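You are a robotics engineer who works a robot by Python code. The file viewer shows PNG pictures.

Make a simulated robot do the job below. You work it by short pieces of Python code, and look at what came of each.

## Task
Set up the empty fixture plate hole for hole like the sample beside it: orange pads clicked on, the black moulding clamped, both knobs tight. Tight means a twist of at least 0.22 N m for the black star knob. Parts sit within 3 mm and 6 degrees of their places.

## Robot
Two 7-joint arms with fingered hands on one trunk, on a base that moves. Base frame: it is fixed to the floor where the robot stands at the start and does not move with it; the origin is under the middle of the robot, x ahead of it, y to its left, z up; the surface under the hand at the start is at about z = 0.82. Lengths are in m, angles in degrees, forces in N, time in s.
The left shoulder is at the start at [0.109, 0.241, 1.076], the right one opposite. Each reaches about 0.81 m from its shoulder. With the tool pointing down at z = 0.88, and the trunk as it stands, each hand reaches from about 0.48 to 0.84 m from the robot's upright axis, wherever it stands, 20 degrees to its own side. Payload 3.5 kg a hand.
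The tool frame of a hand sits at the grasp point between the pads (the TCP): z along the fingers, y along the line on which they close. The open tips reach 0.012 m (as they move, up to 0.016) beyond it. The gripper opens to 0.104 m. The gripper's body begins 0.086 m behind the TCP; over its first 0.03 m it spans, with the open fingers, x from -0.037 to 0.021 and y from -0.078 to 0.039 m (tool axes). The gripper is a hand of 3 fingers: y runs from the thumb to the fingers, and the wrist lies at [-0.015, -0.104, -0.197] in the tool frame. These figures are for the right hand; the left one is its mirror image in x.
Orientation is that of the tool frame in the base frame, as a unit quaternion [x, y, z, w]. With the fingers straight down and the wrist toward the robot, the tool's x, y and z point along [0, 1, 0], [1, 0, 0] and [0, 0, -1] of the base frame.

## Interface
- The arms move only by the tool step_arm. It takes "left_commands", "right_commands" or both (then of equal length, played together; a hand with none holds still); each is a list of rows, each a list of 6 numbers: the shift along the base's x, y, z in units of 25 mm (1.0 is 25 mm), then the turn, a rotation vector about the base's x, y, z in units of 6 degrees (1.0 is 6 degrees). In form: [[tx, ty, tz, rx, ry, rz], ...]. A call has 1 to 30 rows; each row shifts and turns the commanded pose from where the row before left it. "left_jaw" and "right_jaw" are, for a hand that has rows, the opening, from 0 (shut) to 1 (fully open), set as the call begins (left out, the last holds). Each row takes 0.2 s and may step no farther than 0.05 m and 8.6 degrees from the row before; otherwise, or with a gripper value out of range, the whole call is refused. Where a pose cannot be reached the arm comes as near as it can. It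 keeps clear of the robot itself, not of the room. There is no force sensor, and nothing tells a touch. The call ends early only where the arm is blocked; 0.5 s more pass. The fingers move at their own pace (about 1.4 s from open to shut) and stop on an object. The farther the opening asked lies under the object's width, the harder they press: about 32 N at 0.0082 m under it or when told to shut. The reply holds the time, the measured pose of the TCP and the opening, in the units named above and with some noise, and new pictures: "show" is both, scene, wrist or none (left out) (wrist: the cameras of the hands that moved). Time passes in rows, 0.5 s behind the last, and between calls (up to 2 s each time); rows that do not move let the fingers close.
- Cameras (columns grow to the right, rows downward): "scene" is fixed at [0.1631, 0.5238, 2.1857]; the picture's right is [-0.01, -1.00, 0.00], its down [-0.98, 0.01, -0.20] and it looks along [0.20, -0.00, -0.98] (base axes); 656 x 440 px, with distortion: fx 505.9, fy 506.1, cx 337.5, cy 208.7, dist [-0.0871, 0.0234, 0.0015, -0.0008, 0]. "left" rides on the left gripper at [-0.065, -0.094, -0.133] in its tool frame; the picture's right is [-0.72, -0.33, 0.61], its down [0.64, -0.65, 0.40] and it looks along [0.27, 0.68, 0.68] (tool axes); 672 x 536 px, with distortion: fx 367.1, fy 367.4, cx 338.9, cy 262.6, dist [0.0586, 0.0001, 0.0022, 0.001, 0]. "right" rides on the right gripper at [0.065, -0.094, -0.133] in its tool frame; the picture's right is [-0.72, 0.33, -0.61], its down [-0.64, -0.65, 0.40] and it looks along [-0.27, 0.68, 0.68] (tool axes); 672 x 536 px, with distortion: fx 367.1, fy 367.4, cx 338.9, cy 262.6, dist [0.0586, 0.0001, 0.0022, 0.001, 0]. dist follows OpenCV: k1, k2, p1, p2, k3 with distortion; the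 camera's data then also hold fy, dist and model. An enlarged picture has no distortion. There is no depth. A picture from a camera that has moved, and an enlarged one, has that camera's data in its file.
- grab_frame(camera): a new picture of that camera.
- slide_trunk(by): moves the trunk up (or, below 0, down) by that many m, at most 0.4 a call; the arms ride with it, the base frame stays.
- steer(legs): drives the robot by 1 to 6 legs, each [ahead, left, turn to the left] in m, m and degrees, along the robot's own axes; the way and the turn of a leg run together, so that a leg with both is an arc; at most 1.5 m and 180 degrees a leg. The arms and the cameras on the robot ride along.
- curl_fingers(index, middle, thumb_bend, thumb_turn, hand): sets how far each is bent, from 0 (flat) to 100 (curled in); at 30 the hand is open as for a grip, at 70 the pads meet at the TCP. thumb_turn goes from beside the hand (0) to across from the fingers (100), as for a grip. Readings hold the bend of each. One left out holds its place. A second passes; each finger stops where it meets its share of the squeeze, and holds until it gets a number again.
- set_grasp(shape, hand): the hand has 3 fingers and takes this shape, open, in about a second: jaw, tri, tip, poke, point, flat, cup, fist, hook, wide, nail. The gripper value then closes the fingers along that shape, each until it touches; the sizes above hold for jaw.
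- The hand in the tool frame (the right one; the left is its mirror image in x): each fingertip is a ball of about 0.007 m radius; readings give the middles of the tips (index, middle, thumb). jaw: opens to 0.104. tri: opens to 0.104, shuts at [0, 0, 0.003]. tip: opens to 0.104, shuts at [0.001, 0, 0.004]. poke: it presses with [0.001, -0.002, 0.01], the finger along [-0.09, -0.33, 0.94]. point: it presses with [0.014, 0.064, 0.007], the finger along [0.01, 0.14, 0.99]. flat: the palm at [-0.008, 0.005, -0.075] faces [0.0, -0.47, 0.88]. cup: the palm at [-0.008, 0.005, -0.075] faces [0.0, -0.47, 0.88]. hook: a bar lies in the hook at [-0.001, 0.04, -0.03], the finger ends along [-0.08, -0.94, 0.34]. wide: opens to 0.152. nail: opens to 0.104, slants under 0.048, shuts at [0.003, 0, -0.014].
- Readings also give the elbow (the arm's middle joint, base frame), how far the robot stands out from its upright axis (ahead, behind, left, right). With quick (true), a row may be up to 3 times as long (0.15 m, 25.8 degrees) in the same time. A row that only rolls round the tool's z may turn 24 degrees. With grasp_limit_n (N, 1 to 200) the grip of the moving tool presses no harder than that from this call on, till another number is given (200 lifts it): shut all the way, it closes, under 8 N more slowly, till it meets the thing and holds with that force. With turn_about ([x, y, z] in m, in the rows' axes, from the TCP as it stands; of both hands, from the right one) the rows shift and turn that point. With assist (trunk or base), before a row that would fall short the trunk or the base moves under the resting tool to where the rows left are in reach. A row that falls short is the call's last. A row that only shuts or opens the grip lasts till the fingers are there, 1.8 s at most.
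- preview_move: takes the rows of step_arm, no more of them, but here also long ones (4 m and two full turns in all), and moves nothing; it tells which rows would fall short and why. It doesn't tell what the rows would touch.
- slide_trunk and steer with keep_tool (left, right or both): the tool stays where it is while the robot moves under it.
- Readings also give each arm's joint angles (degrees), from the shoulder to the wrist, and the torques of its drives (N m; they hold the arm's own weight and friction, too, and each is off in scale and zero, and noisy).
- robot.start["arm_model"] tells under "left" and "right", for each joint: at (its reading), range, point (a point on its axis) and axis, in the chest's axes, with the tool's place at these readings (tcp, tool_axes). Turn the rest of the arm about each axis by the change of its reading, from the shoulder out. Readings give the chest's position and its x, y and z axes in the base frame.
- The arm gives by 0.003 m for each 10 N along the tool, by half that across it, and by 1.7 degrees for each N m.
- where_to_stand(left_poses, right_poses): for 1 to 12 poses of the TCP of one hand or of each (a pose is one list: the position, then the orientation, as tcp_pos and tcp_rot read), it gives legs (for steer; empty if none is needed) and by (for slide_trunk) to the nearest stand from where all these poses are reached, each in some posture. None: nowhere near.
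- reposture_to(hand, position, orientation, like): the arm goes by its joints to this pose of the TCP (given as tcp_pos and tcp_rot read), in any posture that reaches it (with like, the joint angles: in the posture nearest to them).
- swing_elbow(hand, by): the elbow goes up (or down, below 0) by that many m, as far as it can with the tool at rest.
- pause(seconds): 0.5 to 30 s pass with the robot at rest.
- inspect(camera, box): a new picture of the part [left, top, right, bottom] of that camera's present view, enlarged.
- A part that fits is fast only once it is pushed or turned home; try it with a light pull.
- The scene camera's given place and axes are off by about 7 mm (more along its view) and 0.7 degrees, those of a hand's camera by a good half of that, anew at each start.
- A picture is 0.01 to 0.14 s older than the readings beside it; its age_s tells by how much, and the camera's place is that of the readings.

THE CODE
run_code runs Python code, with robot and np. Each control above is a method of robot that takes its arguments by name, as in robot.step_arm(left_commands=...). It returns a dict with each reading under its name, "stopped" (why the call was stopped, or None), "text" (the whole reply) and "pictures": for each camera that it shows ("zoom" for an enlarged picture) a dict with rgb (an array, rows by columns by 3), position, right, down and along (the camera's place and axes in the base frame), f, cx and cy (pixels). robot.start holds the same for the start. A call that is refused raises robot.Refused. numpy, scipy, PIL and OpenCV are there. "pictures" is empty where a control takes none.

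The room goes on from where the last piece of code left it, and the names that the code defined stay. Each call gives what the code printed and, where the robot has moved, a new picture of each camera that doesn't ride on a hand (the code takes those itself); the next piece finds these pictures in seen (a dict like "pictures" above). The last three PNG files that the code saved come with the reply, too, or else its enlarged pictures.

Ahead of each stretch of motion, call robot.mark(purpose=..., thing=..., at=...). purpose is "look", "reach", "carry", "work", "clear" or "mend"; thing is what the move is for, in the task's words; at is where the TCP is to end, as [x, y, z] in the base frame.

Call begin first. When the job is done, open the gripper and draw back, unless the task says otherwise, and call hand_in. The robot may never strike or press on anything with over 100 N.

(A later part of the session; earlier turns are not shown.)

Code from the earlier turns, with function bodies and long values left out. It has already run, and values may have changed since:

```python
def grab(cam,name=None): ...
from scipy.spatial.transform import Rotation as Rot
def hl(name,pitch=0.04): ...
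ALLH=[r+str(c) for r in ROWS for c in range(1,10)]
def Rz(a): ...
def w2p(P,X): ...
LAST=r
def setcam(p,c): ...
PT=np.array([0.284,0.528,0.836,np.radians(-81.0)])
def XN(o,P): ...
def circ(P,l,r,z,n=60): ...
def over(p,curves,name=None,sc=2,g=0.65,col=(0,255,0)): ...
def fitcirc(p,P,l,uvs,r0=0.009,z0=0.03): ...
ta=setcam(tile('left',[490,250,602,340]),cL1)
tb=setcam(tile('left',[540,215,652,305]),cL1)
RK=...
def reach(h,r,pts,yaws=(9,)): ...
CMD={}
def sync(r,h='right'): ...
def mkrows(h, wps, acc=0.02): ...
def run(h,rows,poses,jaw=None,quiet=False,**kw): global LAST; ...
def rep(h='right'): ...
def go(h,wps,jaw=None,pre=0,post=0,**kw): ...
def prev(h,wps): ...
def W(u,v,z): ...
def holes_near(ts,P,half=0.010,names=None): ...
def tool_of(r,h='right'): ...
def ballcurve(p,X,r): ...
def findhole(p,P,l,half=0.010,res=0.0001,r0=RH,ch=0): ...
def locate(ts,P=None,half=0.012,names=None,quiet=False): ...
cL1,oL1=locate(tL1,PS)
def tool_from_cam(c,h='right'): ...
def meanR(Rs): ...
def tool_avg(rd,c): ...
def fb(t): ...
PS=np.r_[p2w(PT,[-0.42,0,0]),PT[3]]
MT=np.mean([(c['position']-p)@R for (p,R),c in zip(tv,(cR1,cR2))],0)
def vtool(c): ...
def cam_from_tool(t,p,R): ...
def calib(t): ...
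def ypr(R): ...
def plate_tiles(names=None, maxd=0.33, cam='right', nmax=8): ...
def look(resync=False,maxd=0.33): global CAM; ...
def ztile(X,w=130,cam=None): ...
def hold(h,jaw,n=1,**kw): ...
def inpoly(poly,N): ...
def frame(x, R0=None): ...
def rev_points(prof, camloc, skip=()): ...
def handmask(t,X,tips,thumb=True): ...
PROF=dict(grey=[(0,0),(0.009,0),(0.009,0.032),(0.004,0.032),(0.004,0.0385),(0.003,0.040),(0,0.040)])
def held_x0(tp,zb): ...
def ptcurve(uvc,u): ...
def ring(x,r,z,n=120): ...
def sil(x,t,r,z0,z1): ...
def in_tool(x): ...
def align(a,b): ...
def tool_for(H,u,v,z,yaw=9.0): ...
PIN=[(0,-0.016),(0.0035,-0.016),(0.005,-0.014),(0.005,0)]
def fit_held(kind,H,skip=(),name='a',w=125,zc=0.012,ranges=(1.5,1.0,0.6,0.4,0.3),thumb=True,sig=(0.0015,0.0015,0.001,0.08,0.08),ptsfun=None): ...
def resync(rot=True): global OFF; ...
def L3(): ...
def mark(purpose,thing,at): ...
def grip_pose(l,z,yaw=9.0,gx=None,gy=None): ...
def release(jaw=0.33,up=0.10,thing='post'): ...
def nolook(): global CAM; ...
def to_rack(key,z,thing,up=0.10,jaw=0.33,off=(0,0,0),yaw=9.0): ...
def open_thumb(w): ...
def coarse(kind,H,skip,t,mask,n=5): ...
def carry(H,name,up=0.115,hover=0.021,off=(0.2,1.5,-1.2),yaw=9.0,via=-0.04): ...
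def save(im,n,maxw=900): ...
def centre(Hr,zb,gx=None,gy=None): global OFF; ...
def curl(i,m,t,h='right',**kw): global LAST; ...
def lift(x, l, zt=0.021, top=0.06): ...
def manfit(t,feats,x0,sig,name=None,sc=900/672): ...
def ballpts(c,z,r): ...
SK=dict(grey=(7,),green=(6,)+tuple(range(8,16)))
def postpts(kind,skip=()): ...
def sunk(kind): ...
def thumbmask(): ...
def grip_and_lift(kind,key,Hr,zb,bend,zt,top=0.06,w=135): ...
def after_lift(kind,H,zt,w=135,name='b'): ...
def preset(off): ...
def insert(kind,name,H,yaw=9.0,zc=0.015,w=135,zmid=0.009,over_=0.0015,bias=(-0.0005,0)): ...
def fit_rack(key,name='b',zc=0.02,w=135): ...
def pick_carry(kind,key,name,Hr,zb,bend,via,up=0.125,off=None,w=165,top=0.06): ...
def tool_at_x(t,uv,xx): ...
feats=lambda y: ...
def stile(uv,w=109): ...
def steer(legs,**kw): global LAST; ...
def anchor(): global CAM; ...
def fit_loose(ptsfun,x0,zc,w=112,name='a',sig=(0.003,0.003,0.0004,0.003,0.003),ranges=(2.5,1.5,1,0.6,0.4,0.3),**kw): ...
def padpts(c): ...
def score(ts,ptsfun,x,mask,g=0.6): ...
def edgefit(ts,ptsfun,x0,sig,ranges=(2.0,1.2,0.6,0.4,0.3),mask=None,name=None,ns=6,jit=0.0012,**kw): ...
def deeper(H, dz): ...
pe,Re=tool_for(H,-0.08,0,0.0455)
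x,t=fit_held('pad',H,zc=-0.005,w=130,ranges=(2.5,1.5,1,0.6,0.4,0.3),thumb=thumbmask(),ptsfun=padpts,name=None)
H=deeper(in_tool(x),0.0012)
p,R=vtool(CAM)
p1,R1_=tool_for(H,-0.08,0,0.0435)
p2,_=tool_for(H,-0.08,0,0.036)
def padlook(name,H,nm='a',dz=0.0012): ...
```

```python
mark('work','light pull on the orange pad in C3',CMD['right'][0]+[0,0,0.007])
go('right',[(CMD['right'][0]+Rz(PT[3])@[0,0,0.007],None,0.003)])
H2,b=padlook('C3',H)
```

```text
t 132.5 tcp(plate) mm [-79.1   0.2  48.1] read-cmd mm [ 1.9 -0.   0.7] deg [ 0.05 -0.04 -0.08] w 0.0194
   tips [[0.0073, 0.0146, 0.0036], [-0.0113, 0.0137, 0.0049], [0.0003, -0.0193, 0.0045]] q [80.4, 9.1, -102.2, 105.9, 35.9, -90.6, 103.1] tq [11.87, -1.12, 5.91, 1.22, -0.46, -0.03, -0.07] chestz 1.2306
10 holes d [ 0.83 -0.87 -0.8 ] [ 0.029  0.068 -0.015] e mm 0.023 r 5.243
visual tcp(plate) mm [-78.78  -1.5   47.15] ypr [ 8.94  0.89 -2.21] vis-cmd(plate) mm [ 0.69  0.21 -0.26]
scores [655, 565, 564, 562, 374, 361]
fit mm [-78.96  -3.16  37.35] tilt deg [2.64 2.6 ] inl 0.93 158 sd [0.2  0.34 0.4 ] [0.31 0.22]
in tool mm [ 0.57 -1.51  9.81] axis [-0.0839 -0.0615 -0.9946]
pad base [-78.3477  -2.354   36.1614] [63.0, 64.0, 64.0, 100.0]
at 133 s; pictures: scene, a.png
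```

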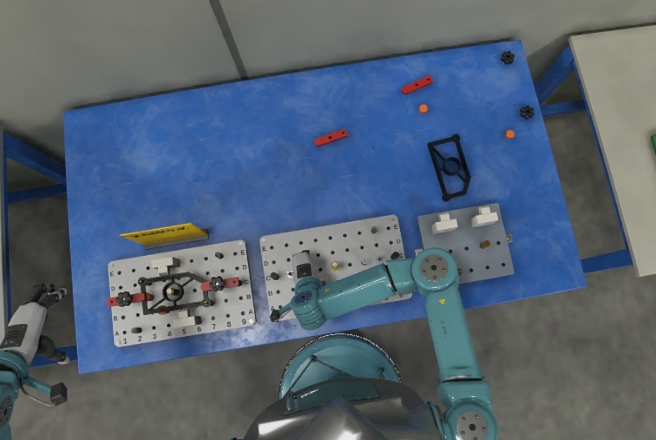

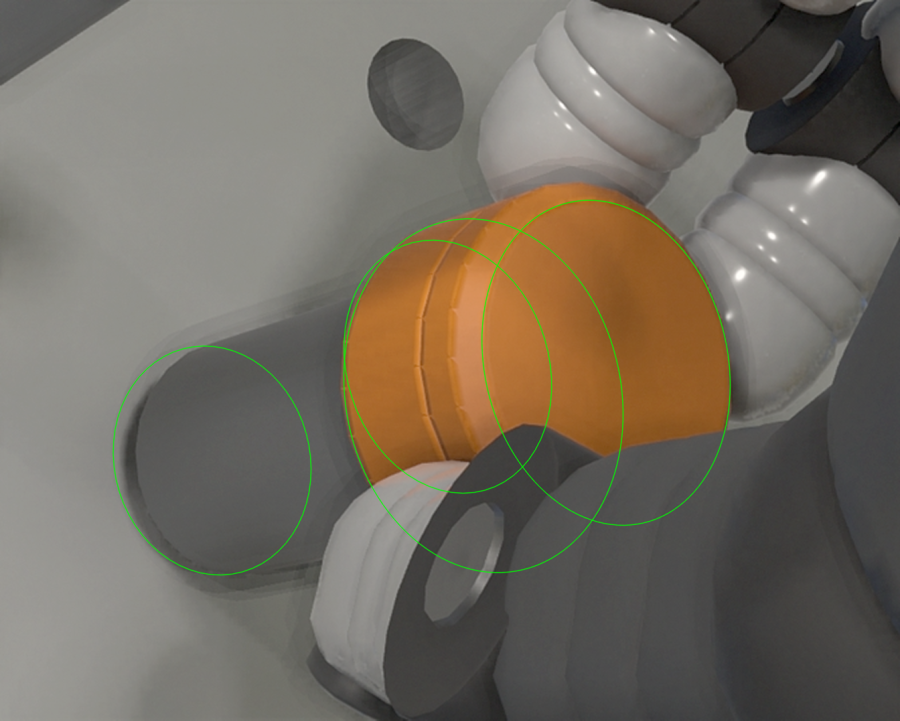

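```python
go('right',[(CMD['right'][0]+Rz(PT[3])@[-0.0012,0.0015,-0.0045],None,0.003)],quiet=True)
mark('clear','orange pad',CMD['right'][0]+[0,0,0.025]);hold('right',0.36,quiet=True)
go('right',[(W(-0.081,0.002,0.068),9.0,0.015)])
def pad_height(name,nm='a'):
    look();h=hl(name);t=ztile(W(h[0],h[1],0.028),w=130,cam=CAM);tips=LAST['right_fingertips'];th=open_thumb(0)
    mk=lambda t,X:handmask(t,X,tips,th)
    def body(c):
        P,T=rev_points([(0,0),(0.009,0),(0.009,0.032),(0.012,0.032),(0.012,0.045),(0,0.045)],c,(2,3,4));k=P[:,2]<0.031;return P[k],T[k]
    xb=edgefit(t,body,[h[0],h[1],0,0,0],[0.0003,0.0003,0.001,0.003,0.003],ranges=(0.8,0.6,0.4,0.3),mask=mk,ns=1)
    x=edgefit(t,padpts,[xb[0],xb[1],0.032,0,0],[0.00008,0.00008,0.002,0.003,0.003],ranges=(1.5,1,0.6,0.4,0.3),mask=mk,name=nm,ns=1);return x
x=pad_height('C3')
```

```text
t 135.2 tcp(plate) mm [-80.9   1.9  69.2] read-cmd mm [-0.1 -0.1  1.2] deg [-0.15 -0.17  0.08] w 0.0381
   tips [[0.0055, 0.0249, 0.0043], [-0.0107, 0.0258, 0.0038], [-0.0002, -0.0271, 0.0026]] q [81.6, 10.6, -99.9, 108.5, 36.0, -91.3, 103.1] tq [11.52, -0.25, 5.56, 1.63, -0.6, -0.07, -0.02] chestz 1.2306
11 holes d [ 1.87 -0.77  0.49] [-0.032  0.023  0.007] e mm 0.019 r 5.245
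visual tcp(plate) mm [-80.73   2.33  68.63] ypr [ 9.05 -0.16 -0.16] vis-cmd(plate) mm [0.27 0.33 0.63]
scores [348]
fit mm [-79.91  -0.11  -0.32] tilt deg [0.04 0.03] inl 0.99 82 sd [0.11 0.16 0.38] [0.16 0.15]
scores [768]
fit mm [-79.93  -0.16  32.42] tilt deg [ 0.04 -0.  ] inl 0.79 190 sd [0.05 0.07 0.11] [0.14 0.13]
at 135 s; pictures: scene, a.png
```

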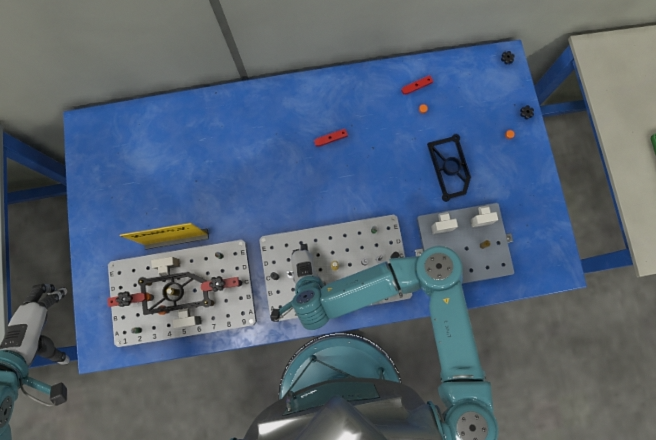

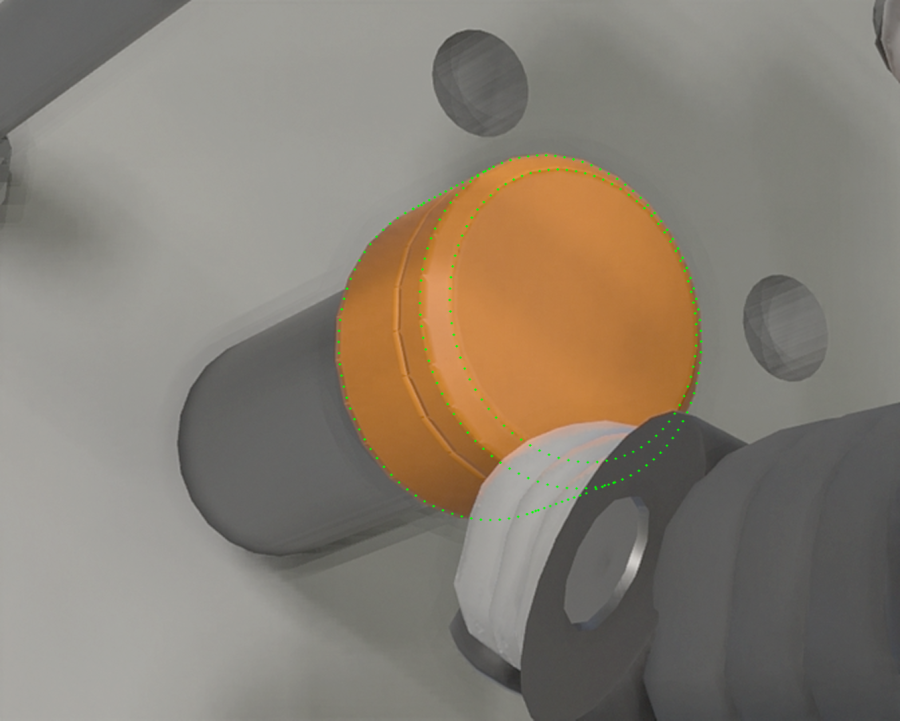

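```python
PT_save=PT.copy()
try:
    PT=PS.copy()
    for tt,nm in ((setcam(ta,cL1),'a'),):
        vis=lambda t,X: ~((w2p(PT,X)[:,1]<-0.044)|(w2p(PT,X)[:,0]>-0.03))
        x=edgefit(tt,padpts,[-0.04,-0.04,0.0325,0,0],[0.00003,0.00003,0.002,0.001,0.001],ranges=(1.2,0.8,0.6,0.4),mask=vis,name=nm,ns=1)
    tt=setcam(tb,cL1);vis=lambda t,X: ~((w2p(PT,X)[:,0]<0.0745)&(w2p(PT,X)[:,1]<0.004))
    x=edgefit(tt,padpts,[0.08,0,0.0325,0,0],[0.00003,0.00003,0.002,0.001,0.001],ranges=(1.2,0.8,0.6,0.4),mask=vis,name='b',ns=1)
finally: PT=PT_save
```

```text
scores [499]
fit mm [-39.99 -40.    32.85] tilt deg [-0.05  0.02] inl 0.72 127 sd [0.02 0.03 0.11] [0.06 0.05]
scores [284]
fit mm [80.03 -0.01 32.96] tilt deg [0.   0.02] inl 0.73 63 sd [0.03 0.03 0.12] [0.06 0.06]
at 135 s; pictures: a.png, b.png
```

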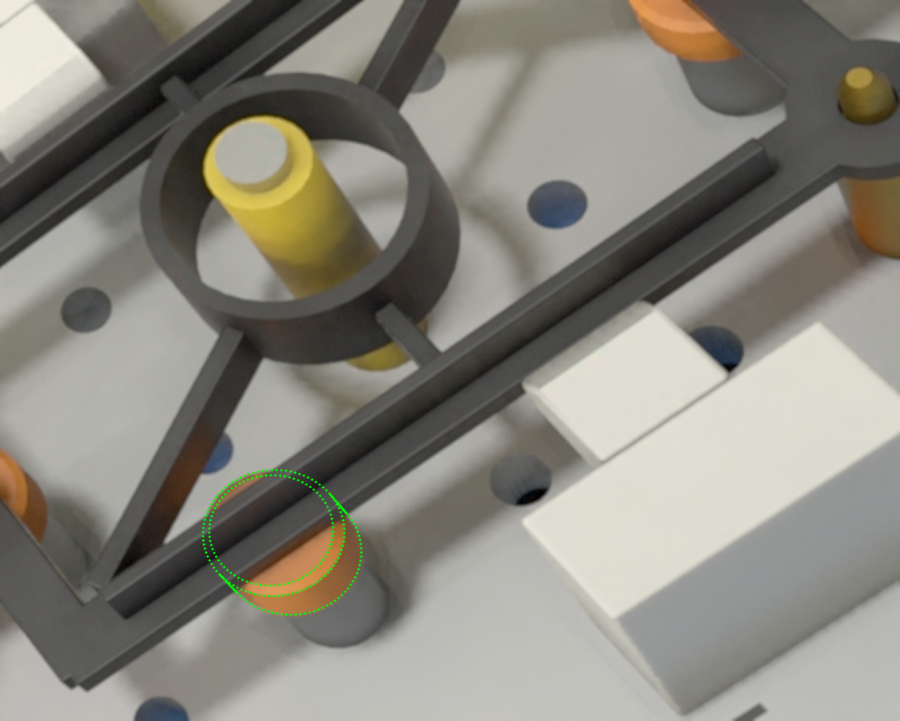

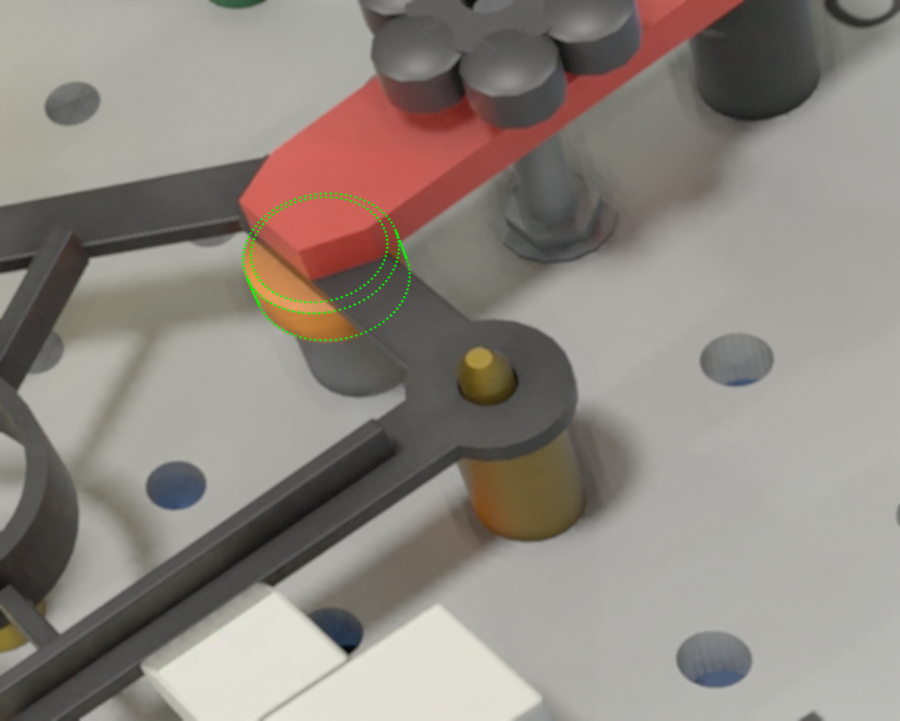

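```python
resync()
GX,GY=-0.0003,0.0003
def to_rack(key,z,thing,up=0.11,jaw=0.31,off=None,yaw=9.0,via=None,dry=False):
    if not dry: preset(off)
    l=L3();pg,Rg=grip_pose(RK[key],z,yaw);g=w2p(PT,pg)
    R0_=CMD['right'][1];mid=lambda f:Rot.from_rotvec(Rot.from_matrix(Rg@R0_.T).as_rotvec()*f).as_matrix()@R0_
    s=np.sign(g[0]-l[0])
    wps=[(W(l[0],l[1],max(l[2]+0.001,up-0.025)),None,0.03),(W(l[0]+0.02*s,l[1],up),mid(0.03),0.04),(W(g[0]-0.02*s,g[1],up),mid(0.95),0.045),(W(g[0],g[1],up-0.022),Rg,0.03),(pg,Rg,0.025)]
    if dry: return prev('right',wps)
    mark('reach',thing,pg);return go('right',wps,jaw=jaw)
to_rack('brass1',0.030,'',up=0.125,yaw=99,dry=True)
```

```text
OFF [6.85 0.6  1.38]
17 rows every row is in reach
right fingertips at the last pose, as now bent (base frame): [[0.257, 0.23, 0.865], [0.273, 0.233, 0.865], [0.271, 0.179, 0.866]]
at 135 s; pictures: scene
```

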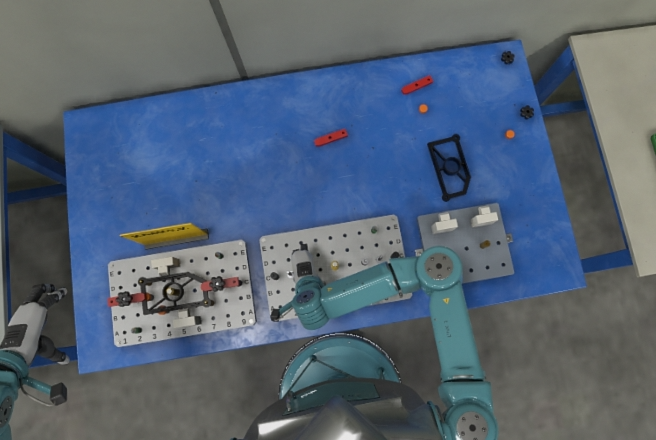

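```python
r=to_rack('brass1',0.030,'brass post in the rack',up=0.125,yaw=99,jaw=0.33)
try: look(maxd=0.4)
except Exception as e: print('no look',e)
CAMv=CAM;nolook()
t=ztile(W(0.315,-0.07,0.03),w=165,cam=CAM)
over(t,[circ(PT,RK['brass1'],0.009,-0.002),circ(PT,RK['brass1'],0.009,0.043),circ(PT,RK['brass1'],0.004,0.043),circ(PT,RK['brass1'],0.002,0.061)],'b',g=0.6);grab('right','a');
```

```text
t 139.0 tcp(plate) mm [315.7 -73.4  29.3] read-cmd mm [-3.  -0.9 -0.7] deg [ 0.11  0.12 -0.05] w 0.0351
   tips [[0.006, 0.024, 0.0038], [-0.011, 0.0239, 0.0044], [-0.0001, -0.0247, 0.0033]] q [88.9, 80.9, -113.8, 98.8, 127.6, -54.0, -94.0] tq [6.68, 2.05, 5.19, 0.07, 0.57, -0.08, -0.1] chestz 1.2307
4 holes d [-0.04 -0.91 -1.28] [-0.061  0.004  0.096] e mm 0.005 r 5.167
visual tcp(plate) mm [315.69 -74.05  27.76] ypr [98.93 -0.14  0.17] vis-cmd(plate) mm [ 0.39 -3.75 -2.24]
read tcp(plate) mm [315.24 -73.54  29.22] ypr [98.95 -0.08  0.07] read-cmd(plate) [-0.06 -3.24 -0.78]
at 139 s; pictures: scene, b.png, a.png
```

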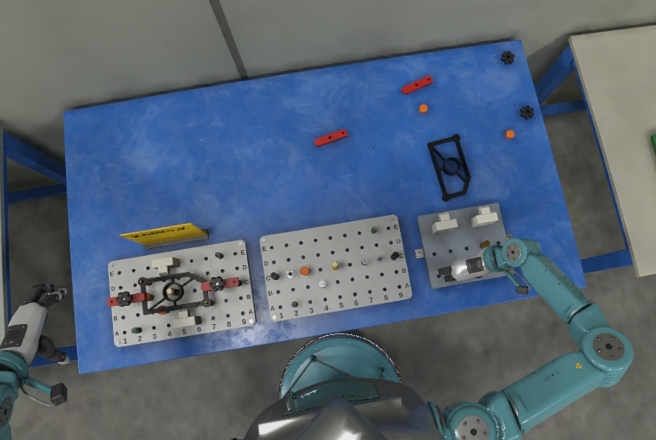

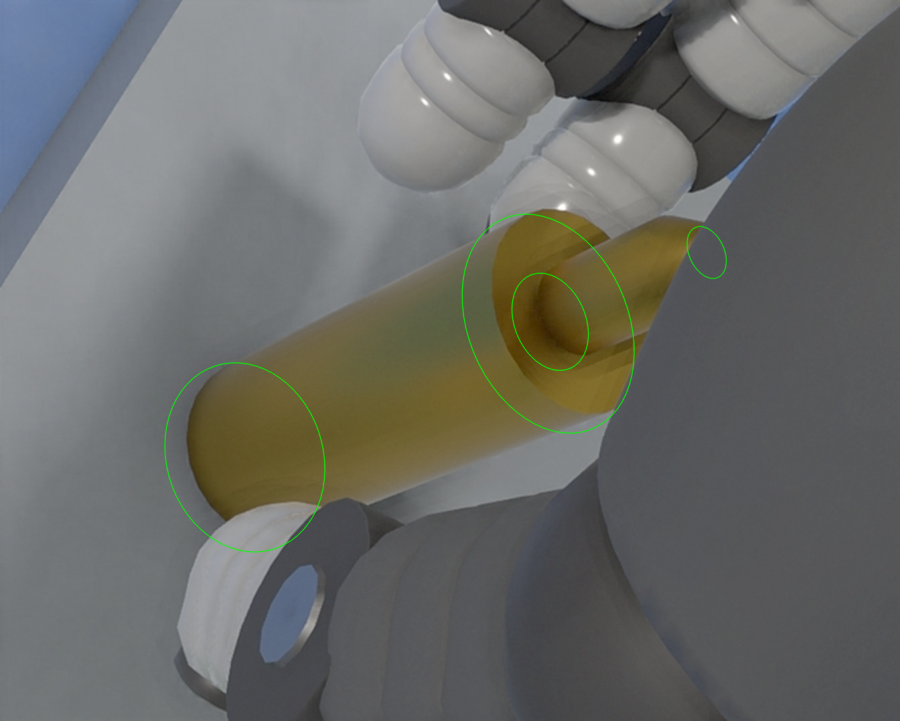

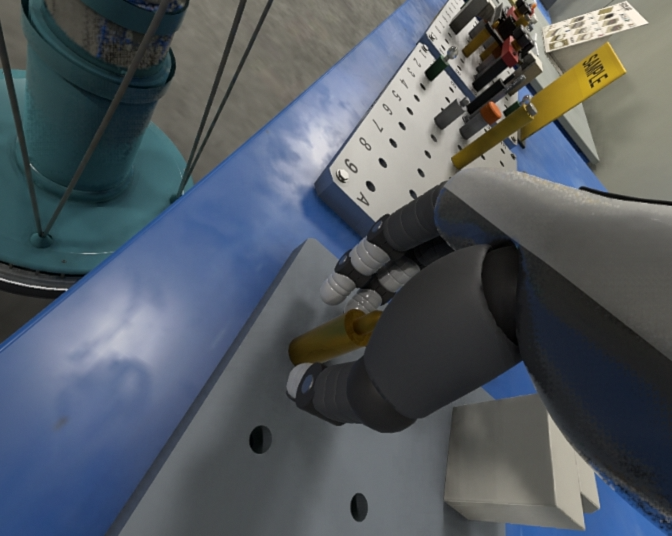

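```python
_hl=hl;XH={'r'+k:np.array([l[0],l[1],-0.002]) for k,l in RK.items()}
def hl(n,pitch=0.04): return XH[n].copy() if n in XH else _hl(n)
ALLH=ALLH+list(XH)
_fh=findhole
def findhole(p,P,l,half=0.010,res=0.0001,r0=None,ch=0): return _fh(p,P,l,half,res,(0.00545 if l[0]>0.2 else 0.00525) if r0 is None else r0,ch)
look(maxd=0.4)
t=setcam(t,CAM)
feats=lambda y:[(('c',y[5],0),[(187,440),(192,400),(212,374),(198,485),(222,515)]),(('c',y[5],y[6]),[(493,275),(505,228),(548,209),(590,222),(505,330),(545,392),(595,413)]),(('s',y[5],0,0.04),[(300,330),(440,257),(400,491),(520,443)]),(('c',y[7],y[6]),[(538,305),(548,272),(555,338),(585,355)]),(('s',y[7],0.045,0.06),[(620,236),(640,336)])]
x=manfit(t,feats,[0.315,-0.07,-0.002,0,0,0.0085,0.045,0.004],[0.0005,0.0005,0.0003,0.002,0.002,0.001,0.003,0.001],'a');Hr=in_tool(x[:5])
```

```text
6 holes d [-0.26 -1.55 -0.65] [-0.107 -0.032  0.077] e mm 0.009 r 5.281
visual tcp(plate) mm [316.42 -74.27  28.33] ypr [98.91 -0.09  0.14] vis-cmd(plate) mm [ 1.12 -3.97 -1.67]
fit [314.93 -70.05  -1.99] [-0.1   0.03] [ 8.4  45.8   3.79] rms px 1.17 sd [0.18 0.13 0.28] [0.09 0.1 ] [0.04 0.17 0.05]
in tool mm [-4.29  1.45 30.31] axis [ 0.0007  0.001  -1.    ]
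at 139 s; pictures: a.png
```

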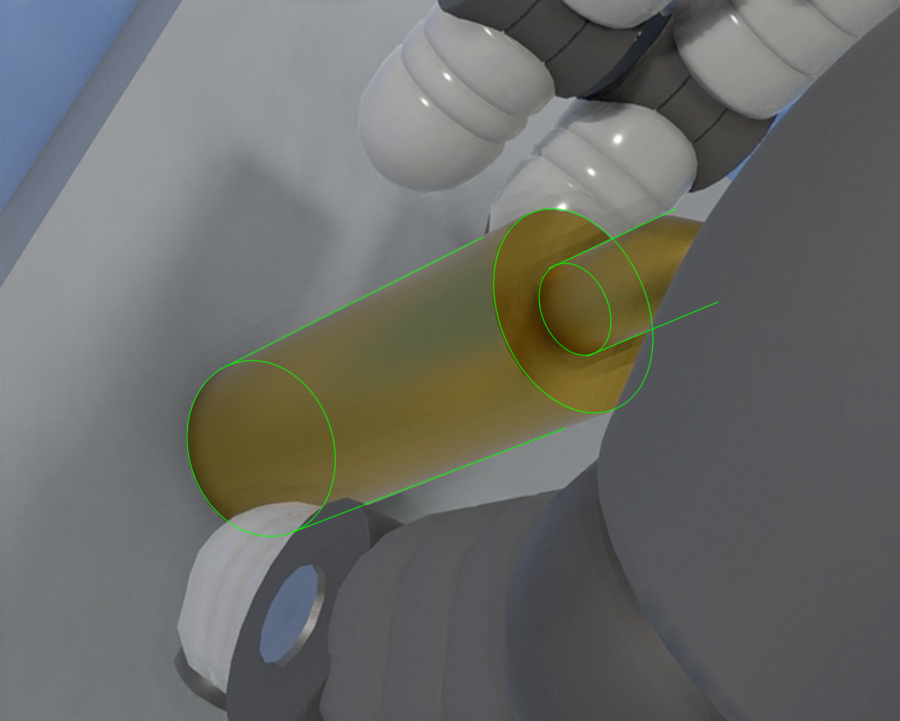

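```python
PROF['brass']=PIN+[(0.00843,0),(0.00843,0.0459),(0.00382,0.0459),(0.00382,0.058),(0.002,0.0635),(0,0.0635)];SK['brass']=(7,)
def loc():
    try:
        look(maxd=0.36)
        if len(set(n for t,n,v in LASTO))<3: raise Exception('few holes')
    except Exception as e: print('(',e,')');nolook()
_locate=locate
def locate(*a,**k):
    global LASTO
    c,o=_locate(*a,**k);LASTO=o;return c,o
def pick_carry(kind,key,name,Hr,zb,bend,via,up=0.125,off=None,w=165,top=0.06,yaw=9.0,hover=0.022):
    zt=zb-0.0035;h=hl(name)
    ok,H,x=grip_and_lift(kind,key,Hr,zb,bend,zt,w=w)
    if not ok: return False,H
    mark('carry','%s post to hole %s'%(kind,name),W(h[0],h[1],zb));lift(x,None,zt,top=top);H=after_lift(kind,H,zt,w=w,name='b')
    if np.linalg.norm((H[0]+H[1][:,2]*zt)[:2])>0.003 or abs(H[1][2,2])<np.cos(np.radians(7)): print('SHIFTED');return False,H
    carry(H,name,off=off,via=via,up=up,yaw=yaw,hover=hover)
    look();x,t=fit_held(kind,H,zc=zb*0.6,w=w,ranges=(2.5,1.5,1,0.6,0.4,0.3),thumb=thumbmask(),name='b');return True,in_tool(x)
ok,H=pick_carry('brass','brass1','D3',Hr,0.031,(66.3,68.9,66.1),via=-0.02,up=0.15,off=(0.5,-1.5,-0.5),top=0.07,yaw=99)
```

```text
centre by [-1.15  3.99  0.69]
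t 140.8 tcp(plate) mm [314.3 -68.6  31.2] read-cmd mm [-2.3 -0.5  0.5] deg [ 0.1   0.24 -0.17] w 0.0115
   tips [[0.0056, 0.013, 0.0044], [-0.0111, 0.0097, 0.0041], [0.0003, -0.0142, 0.0051]] q [89.0, 80.3, -113.4, 98.2, 127.7, -54.3, -93.7] tq [6.33, 1.29, 4.68, 0.62, 0.47, 0.17, -0.17] chestz 1.2307
   bend [65.0, 67.0, 68.0, 100.0] None
read tcp(plate) mm [314.85 -68.58  30.52] ypr [98.92 -0.05  0.09] read-cmd(plate) [ 0.7  -2.27 -0.16]
scores [719, 719, 719, 719, 719, 719]
fit mm [313.89 -68.64  -1.79] tilt deg [0.05 0.24] inl 0.9 188 sd [0.18 0.11 0.32] [0.09 0.12]
in tool mm [ 0.01  0.94 32.31] axis [ 0.0024 -0.0033 -1.    ]
at tips [0.0725 0.845  4.8105]
t 142.6 tcp(plate) mm [313.1 -67.8  98.7] read-cmd mm [-1.7  0.6 -2. ] deg [ 0.11  0.12 -0.17] w 0.0116
   tips [[0.0058, 0.0133, 0.004], [-0.0111, 0.0097, 0.0041], [-0.0008, -0.0143, 0.0047]] q [95.3, 85.3, -106.8, 104.1, 124.3, -64.1, -84.2] tq [6.11, 0.37, 5.96, -0.18, 0.78, 0.01, -0.06] chestz 1.2306
read tcp(plate) mm [313.76 -67.46  98.52] ypr [98.92 -0.05  0.07] read-cmd(plate) [-0.25 -1.18 -2.17]
scores [907, 907, 907, 907, 907, 907]
fit mm [312.15 -66.93  66.74] tilt deg [-0.26  1.7 ] inl 0.91 217 sd [0.17 0.1  0.3 ] [0.08 0.11]
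in tool mm [-0.56  1.59 31.78] axis [-0.0034 -0.0288 -0.9996]
at tips [-0.6554  0.7985  4.2931] [66.0, 68.0, 68.0, 100.0]
t 146.4 tcp(plate) mm [-80.3  41.1  53.3] read-cmd mm [ 1.6  1.2 -0.5] deg [ 0.02 -0.01  0.18] w 0.0118
   tips [[0.0058, 0.0133, 0.004], [-0.0104, 0.0116, 0.0037], [-0.0008, -0.0143, 0.0047]] q [91.3, 17.4, -109.2, 82.4, 109.3, -37.6, -36.4] tq [13.65, -0.31, 6.94, -0.37, 0.46, 0.44, -0.06] chestz 1.2304
11 holes d [ 1.24 -0.39  1.65] [-0.058 -0.053  0.009] e mm 0.013 r 5.229
visual tcp(plate) mm [-80.07  41.3   52.66] ypr [99.1   1.58 -0.23] vis-cmd(plate) mm [-0.75  1.97 -1.15]
scores [874, 874, 874, 874, 874, 873]
fit mm [-80.56  42.04  21.01] tilt deg [-0.86  0.12] inl 0.95 205 sd [0.16 0.1  0.3 ] [0.08 0.11]
in tool mm [-0.62  1.36 31.63] axis [-0.0189 -0.0298 -0.9994]
at 146 s; pictures: scene, a.png, b.png
```

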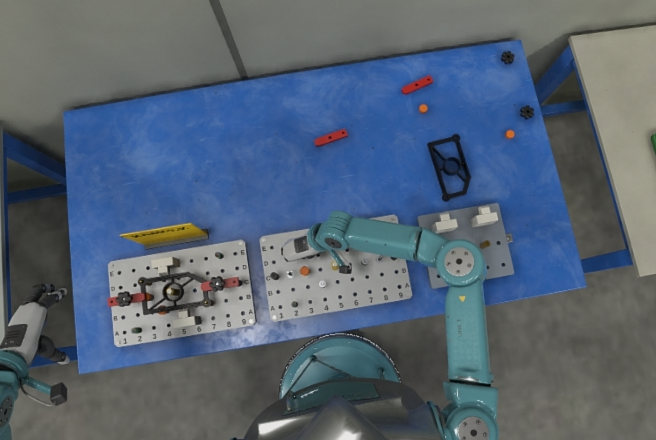

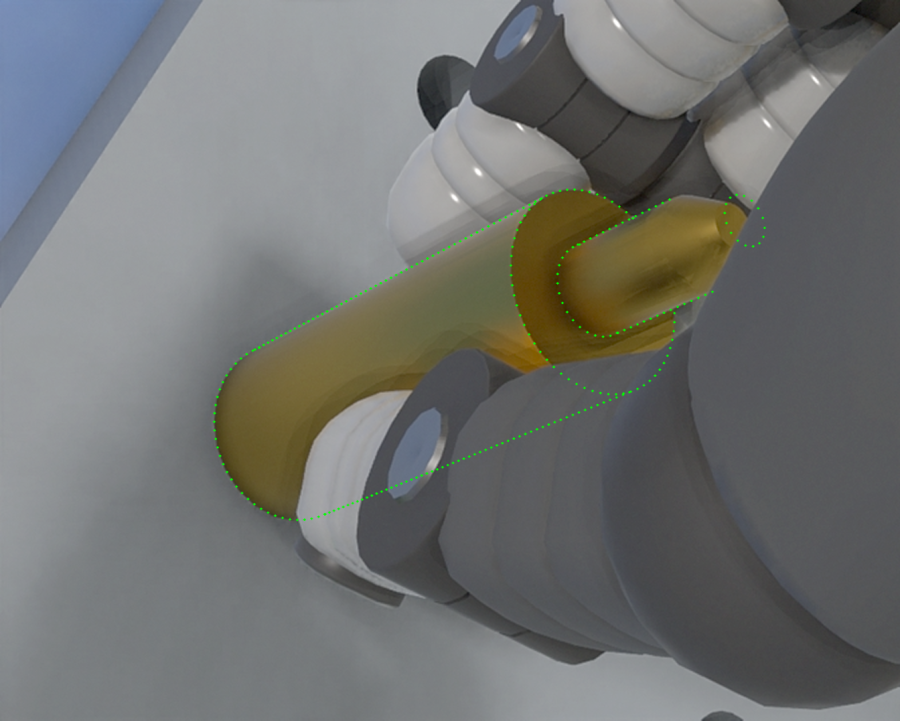

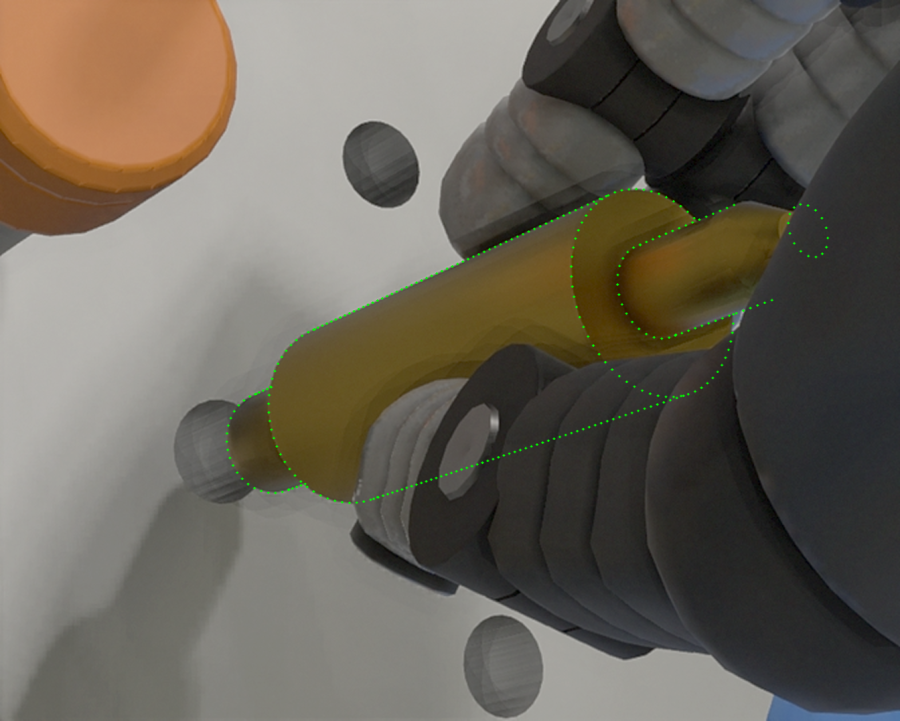

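```python
PROF['brass']=PIN+[(0.00843,0),(0.00843,0.0459),(0.00382,0.0459),(0.00382,0.0575),(0.0019,0.0626),(0,0.0626)]
ok,H,x=insert('brass','D3',H,yaw=99,bias=(0,0),zc=0.028,w=165);print(ok)
if ok:
    release(0.31)
    r=to_rack('brass2',0.029,'brass post in the rack',up=0.125,yaw=99,jaw=0.31,off=(0.5,-2.5,-0.5))
    loc();x,Hr=fit_rack('brass2',zc=0.03,w=165,name='b')
```

```text
OFF [6.1  2.57 0.23]
8 holes d [ 0.78 -1.14  0.81] [ 0.064 -0.013  0.009] e mm 0.014 r 5.224
visual tcp(plate) mm [-79.98  36.98  44.4 ] ypr [99.01  1.53 -1.09] vis-cmd(plate) mm [-0.4  -1.8   3.76]
scores [612, 607, 606, 605, 602, 400]
fit mm [-81.84  39.68  12.52] tilt deg [1.85 1.44] inl 0.82 152 sd [0.28 0.18 0.52] [0.15 0.2 ]
in tool mm [-2.09  2.7  31.87] axis [ 0.0133 -0.0517 -0.9986]
scores [617, 617, 607, 607, 599, 393]
fit mm [-81.94  39.75  12.33] tilt deg [1.82 1.37] inl 0.81 159 sd [0.25 0.15 0.45] [0.14 0.18]
NOT IN AS EXPECTED
False
at 148 s; pictures: scene, a.png
```

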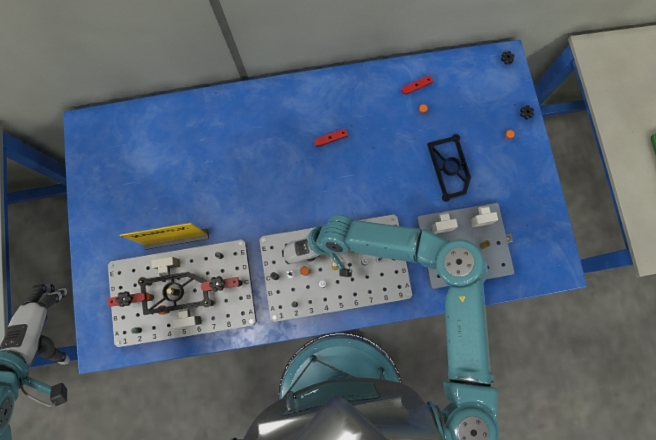

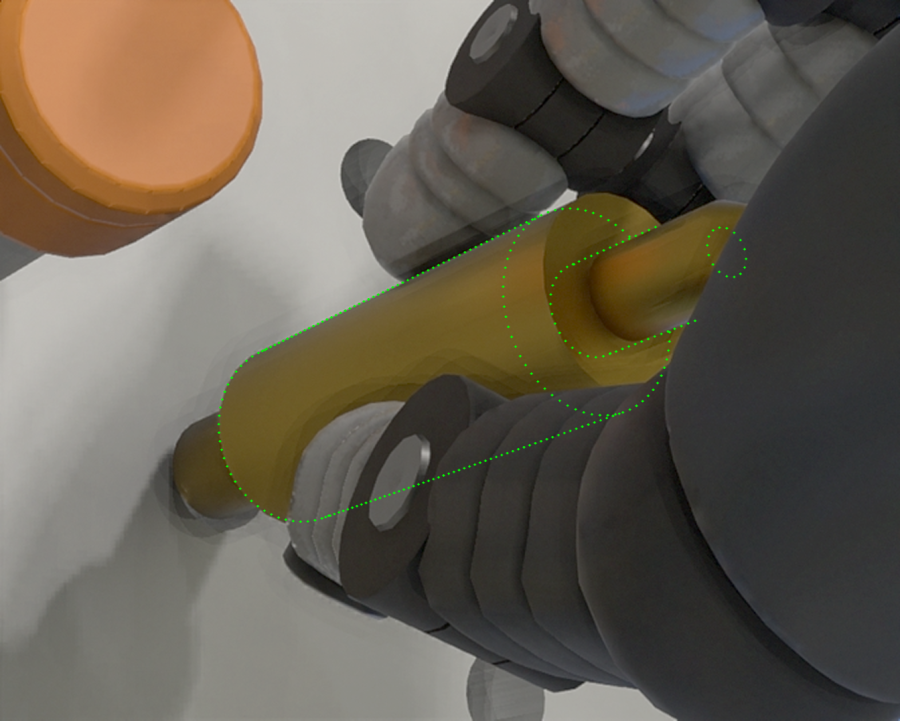

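```python
mark('mend','re-aim the brass post at hole D3',CMD['right'][0]+[0,0,0.008])
go('right',[(CMD['right'][0]+Rz(PT[3])@[0,0.0012,0.0085],None,0.004)])
look();Hq=(np.array([-0.0006,0.0014,0.0285]),H[1])
x,t=fit_held('brass',Hq,zc=0.02,w=165,ranges=(2.5,1.5,1,0.6,0.4,0.3),thumb=thumbmask(),name='a',sig=(0.003,0.003,0.003,0.1,0.1));H=in_tool(x);print(LAST['right_bend'])
```

```text
t 149.1 tcp(plate) mm [-79.9  38.5  49.3] read-cmd mm [-1.5  0.   0.2] deg [0.01 0.07 0.06] w 0.0123
   tips [[0.0072, 0.0141, 0.0052], [-0.0119, 0.0124, 0.0056], [-0.001, -0.0118, 0.0043]] q [91.4, 17.9, -109.8, 83.9, 107.2, -36.5, -34.7] tq [13.46, -0.3, 6.41, 0.02, 0.42, 0.5, -0.13] chestz 1.2304
9 holes d [ 0.74 -0.01  1.64] [-0.036 -0.009 -0.047] e mm 0.014 r 5.226
visual tcp(plate) mm [-78.67  38.48  50.04] ypr [99.06  1.69 -0.98] vis-cmd(plate) mm [ 0.91 -1.5   0.9 ]
scores [863, 863, 696, 696, 690, 688]
fit mm [-79.81  38.25  21.32] tilt deg [-2.54 -1.51] inl 0.95 194 sd [0.2  0.13 0.38] [0.1  0.14]
in tool mm [ 0.71  1.99 28.67] axis [-0.0613 -0.0031 -0.9981]
[63.0, 64.0, 68.0, 100.0]
at 149 s; pictures: scene, a.png
```

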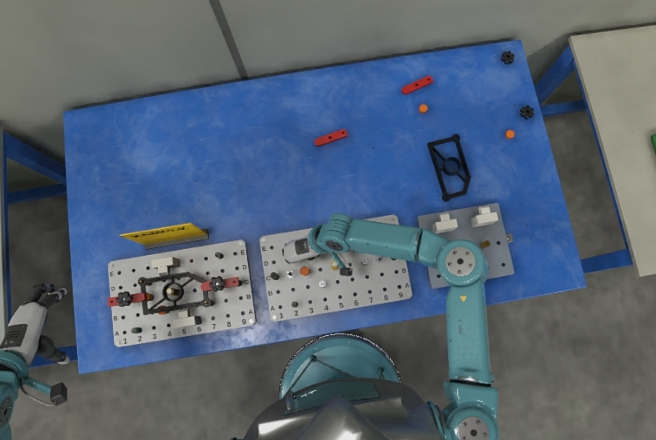

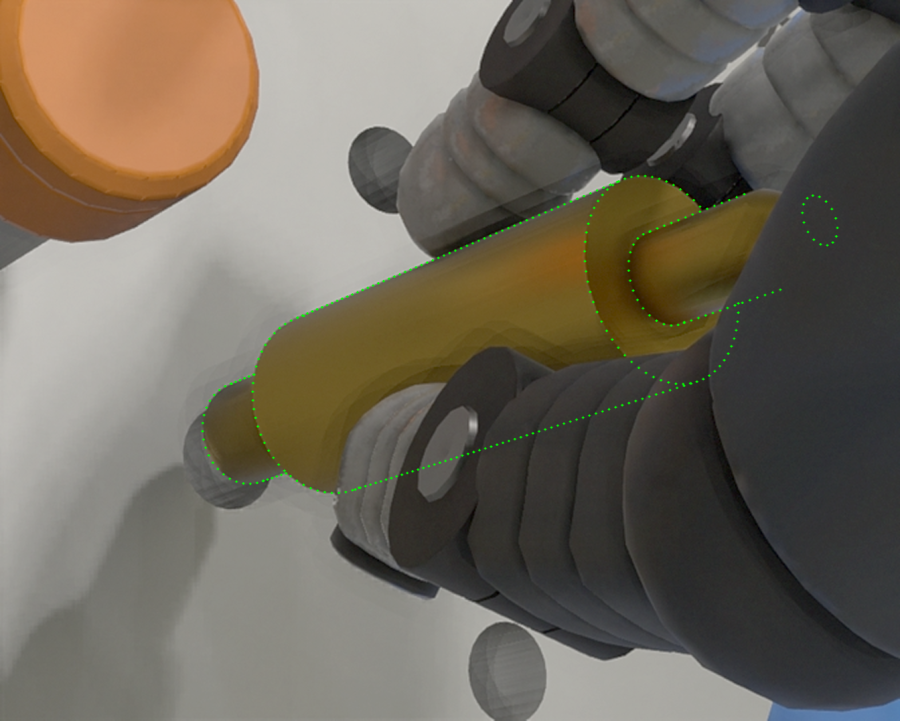

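```python
def insert(kind,name,H,yaw=9.0,zc=0.015,w=135,zmid=0.010,over_=0.0012,bias=(0,0)):
    h=hl(name)
    for k in range(3):
        resync();z0=w2p(PT,CMD['right'][0]+CMD['right'][1]@H[0])[2]
        p1,R1_=tool_for(H,h[0],h[1],min(z0-0.0003,0.0188),yaw)
        go('right',[(p1,R1_,0.0025)],quiet=True)
        look();x,t=fit_held(kind,H,zc=zc,w=w,thumb=thumbmask(),name=None);H=in_tool(x)
        o,Rp=frame(x);e=w2p(PT,o-Rp[:,2]*0.016)-h;print('TIP ERR',np.round(e*1000,2))
        if np.linalg.norm(e[:2])<0.0011: break
    p0=CMD['right'][0]-Rz(PT[3])@[e[0]*0.8,e[1]*0.8,0.0004]
    go('right',[(p0,None,0.001),(p0-[0,0,x[2]-zmid],None,0.003)],quiet=True)
    look();x,t=fit_held(kind,H,zc=zc,w=w,thumb=thumbmask(),name=None,ptsfun=sunk(kind));H2=in_tool(x)
    e=x[:2]-h[:2]
    if x[2]>zmid+0.002 or np.linalg.norm(e)>0.0016 or np.abs(x[3:5]).max()>np.radians(4):
        fit_held(kind,H,zc=zc,w=w,thumb=thumbmask(),name='a',ptsfun=sunk(kind));print('NOT IN AS EXPECTED');return False,H2,x
    mark('work','press %s post home in %s'%(kind,name),CMD['right'][0]-[0,0,x[2]+over_])
    go('right',[(CMD['right'][0]+Rz(PT[3])@np.r_[-0.5*e,-x[2]-over_],None,0.004)],quiet=True)
    look();x,t=fit_held(kind,H2,zc=zc,w=w,thumb=thumbmask(),name='a',ranges=(2,1.2,0.6,0.4,0.3),ptsfun=sunk(kind));H2=in_tool(x)
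    return abs(x[2])<0.0012,H2,x
mark('carry','brass post into hole D3',W(-0.08,0.04,0.029))
ok,H,x=insert('brass','D3',H,yaw=99,zc=0.028,w=165);print(ok)
if ok:
    release(0.31)
    r=to_rack('brass2',0.029,'brass post in the rack',up=0.125,yaw=99,jaw=0.31,off=(0,-1,-0.5))
    loc();x,Hr=fit_rack('brass2',zc=0.03,w=165,name='b')
```

```text
OFF [7.01 1.07 1.13]
10 holes d [ 0.61 -1.36 -0.06] [-0.058  0.028 -0.071] e mm 0.015 r 5.229
visual tcp(plate) mm [-78.35  39.79  48.05] ypr [98.99  0.3  -3.67] vis-cmd(plate) mm [-0.24  0.83  0.59]
scores [473, 458, 449, 384, 371, 342]
fit mm [-79.57  41.32  17.5 ] tilt deg [ 0.61 -3.51] inl 0.56 177 sd [0.24 0.18 0.39] [0.14 0.18]
in tool mm [ 0.42  1.39 30.58] axis [-0.0533  0.0559 -0.997 ]
TIP ERR [1.41 1.49 1.53]
OFF [6.76 1.9  1.72]
9 holes d [ 1.02 -1.1  -0.19] [0.009 0.09  0.002] e mm 0.019 r 5.222
visual tcp(plate) mm [-77.4   38.58  47.44] ypr [98.91 -3.37 -2.93] vis-cmd(plate) mm [-0.49 -0.21 -0.19]
scores [861, 634, 629, 537, 530, 470]
fit mm [-77.63  38.68  17.12] tilt deg [-1.45  2.09] inl 0.94 197 sd [0.21 0.13 0.33] [0.1  0.12]
in tool mm [ 1.45 -1.56 30.25] axis [-0.0764  0.0223 -0.9968]
TIP ERR [ 1.79 -1.72  1.13]
OFF [6.27 1.69 1.52]
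10 holes d [ 1.2  -0.07  0.64] [-0.083 -0.005  0.126] e mm 0.014 r 5.227
visual tcp(plate) mm [-80.05  38.88  47.64] ypr [98.98 -1.25 -4.38] vis-cmd(plate) mm [ 0.83 -0.25  0.52]
scores [843, 843, 843, 843, 843, 720]
fit mm [-80.15  39.75  17.61] tilt deg [-0.24  0.96] inl 0.97 193 sd [0.19 0.13 0.32] [0.1  0.12]
in tool mm [ 1.43 -0.55 30.  ] axis [-0.0805  0.005  -0.9967]
TIP ERR [-0.42 -0.32  1.61]
9 holes d [ 1.05 -0.46  0.08] [-0.097  0.049 -0.04 ] e mm 0.017 r 5.226
visual tcp(plate) mm [-80.06  39.58  38.81] ypr [99.   -1.21 -4.31] vis-cmd(plate) mm [ 0.48  0.19 -0.3 ]
scores [690, 690, 690, 690, 690, 690]
fit mm [-80.13  40.16   8.65] tilt deg [-0.99  0.81] inl 0.94 160 sd [0.21 0.14 0.35] [0.11 0.14]
in tool mm [ 1.68 -0.56 30.11] axis [-0.0923  0.007  -0.9957]
7 holes d [-0.31 -0.09  0.14] [ 0.009 -0.004  0.087] e mm 0.013 r 5.229
visual tcp(plate) mm [-80.13  39.31  29.67] ypr [98.99 -1.24 -4.34] vis-cmd(plate) mm [ 0.35 -0.    0.41]
scores [723, 723, 723, 723, 723, 400]
fit mm [-80.1   40.17   0.16] tilt deg [0.15 0.19] inl 0.98 162 sd [0.2  0.14 0.34] [0.11 0.14]
in tool mm [ 1.38 -0.67 29.48] axis [-0.073   0.0183 -0.9972]
True
t 159.2 tcp(plate) mm [403.5  -9.5  29.3] read-cmd mm [0.5 1.9 0.3] deg [-0.11 -0.01  0.29] w 0.0291
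   tips [[0.0062, 0.0229, 0.0037], [-0.0108, 0.023, 0.0041], [0.0005, -0.0239, 0.0032]] q [82.9, 70.1, -106.0, 65.5, 137.5, -71.2, -111.4] tq [9.18, 3.46, 4.8, -0.25, 0.46, -0.12, -0.02] chestz 1.2311
6 holes d [-0.61 -1.09  0.91] [-0.102  0.047 -0.024] e mm 0.011 r 5.43
visual tcp(plate) mm [405.07 -11.52  28.98] ypr [99.3  -0.05  0.02] vis-cmd(plate) mm [-0.23 -1.22 -0.02]
scores [818, 818, 818, 818, 818, 818]
fit mm [404.69  -9.76  -2.57] tilt deg [0.08 0.07] inl 0.93 203 sd [0.14 0.08 0.22] [0.08 0.1 ]
in tool mm [-1.77  0.34 31.55] axis [ 0.0017 -0.0002 -1.    ]
at 159 s; pictures: scene, a.png, b.png
```

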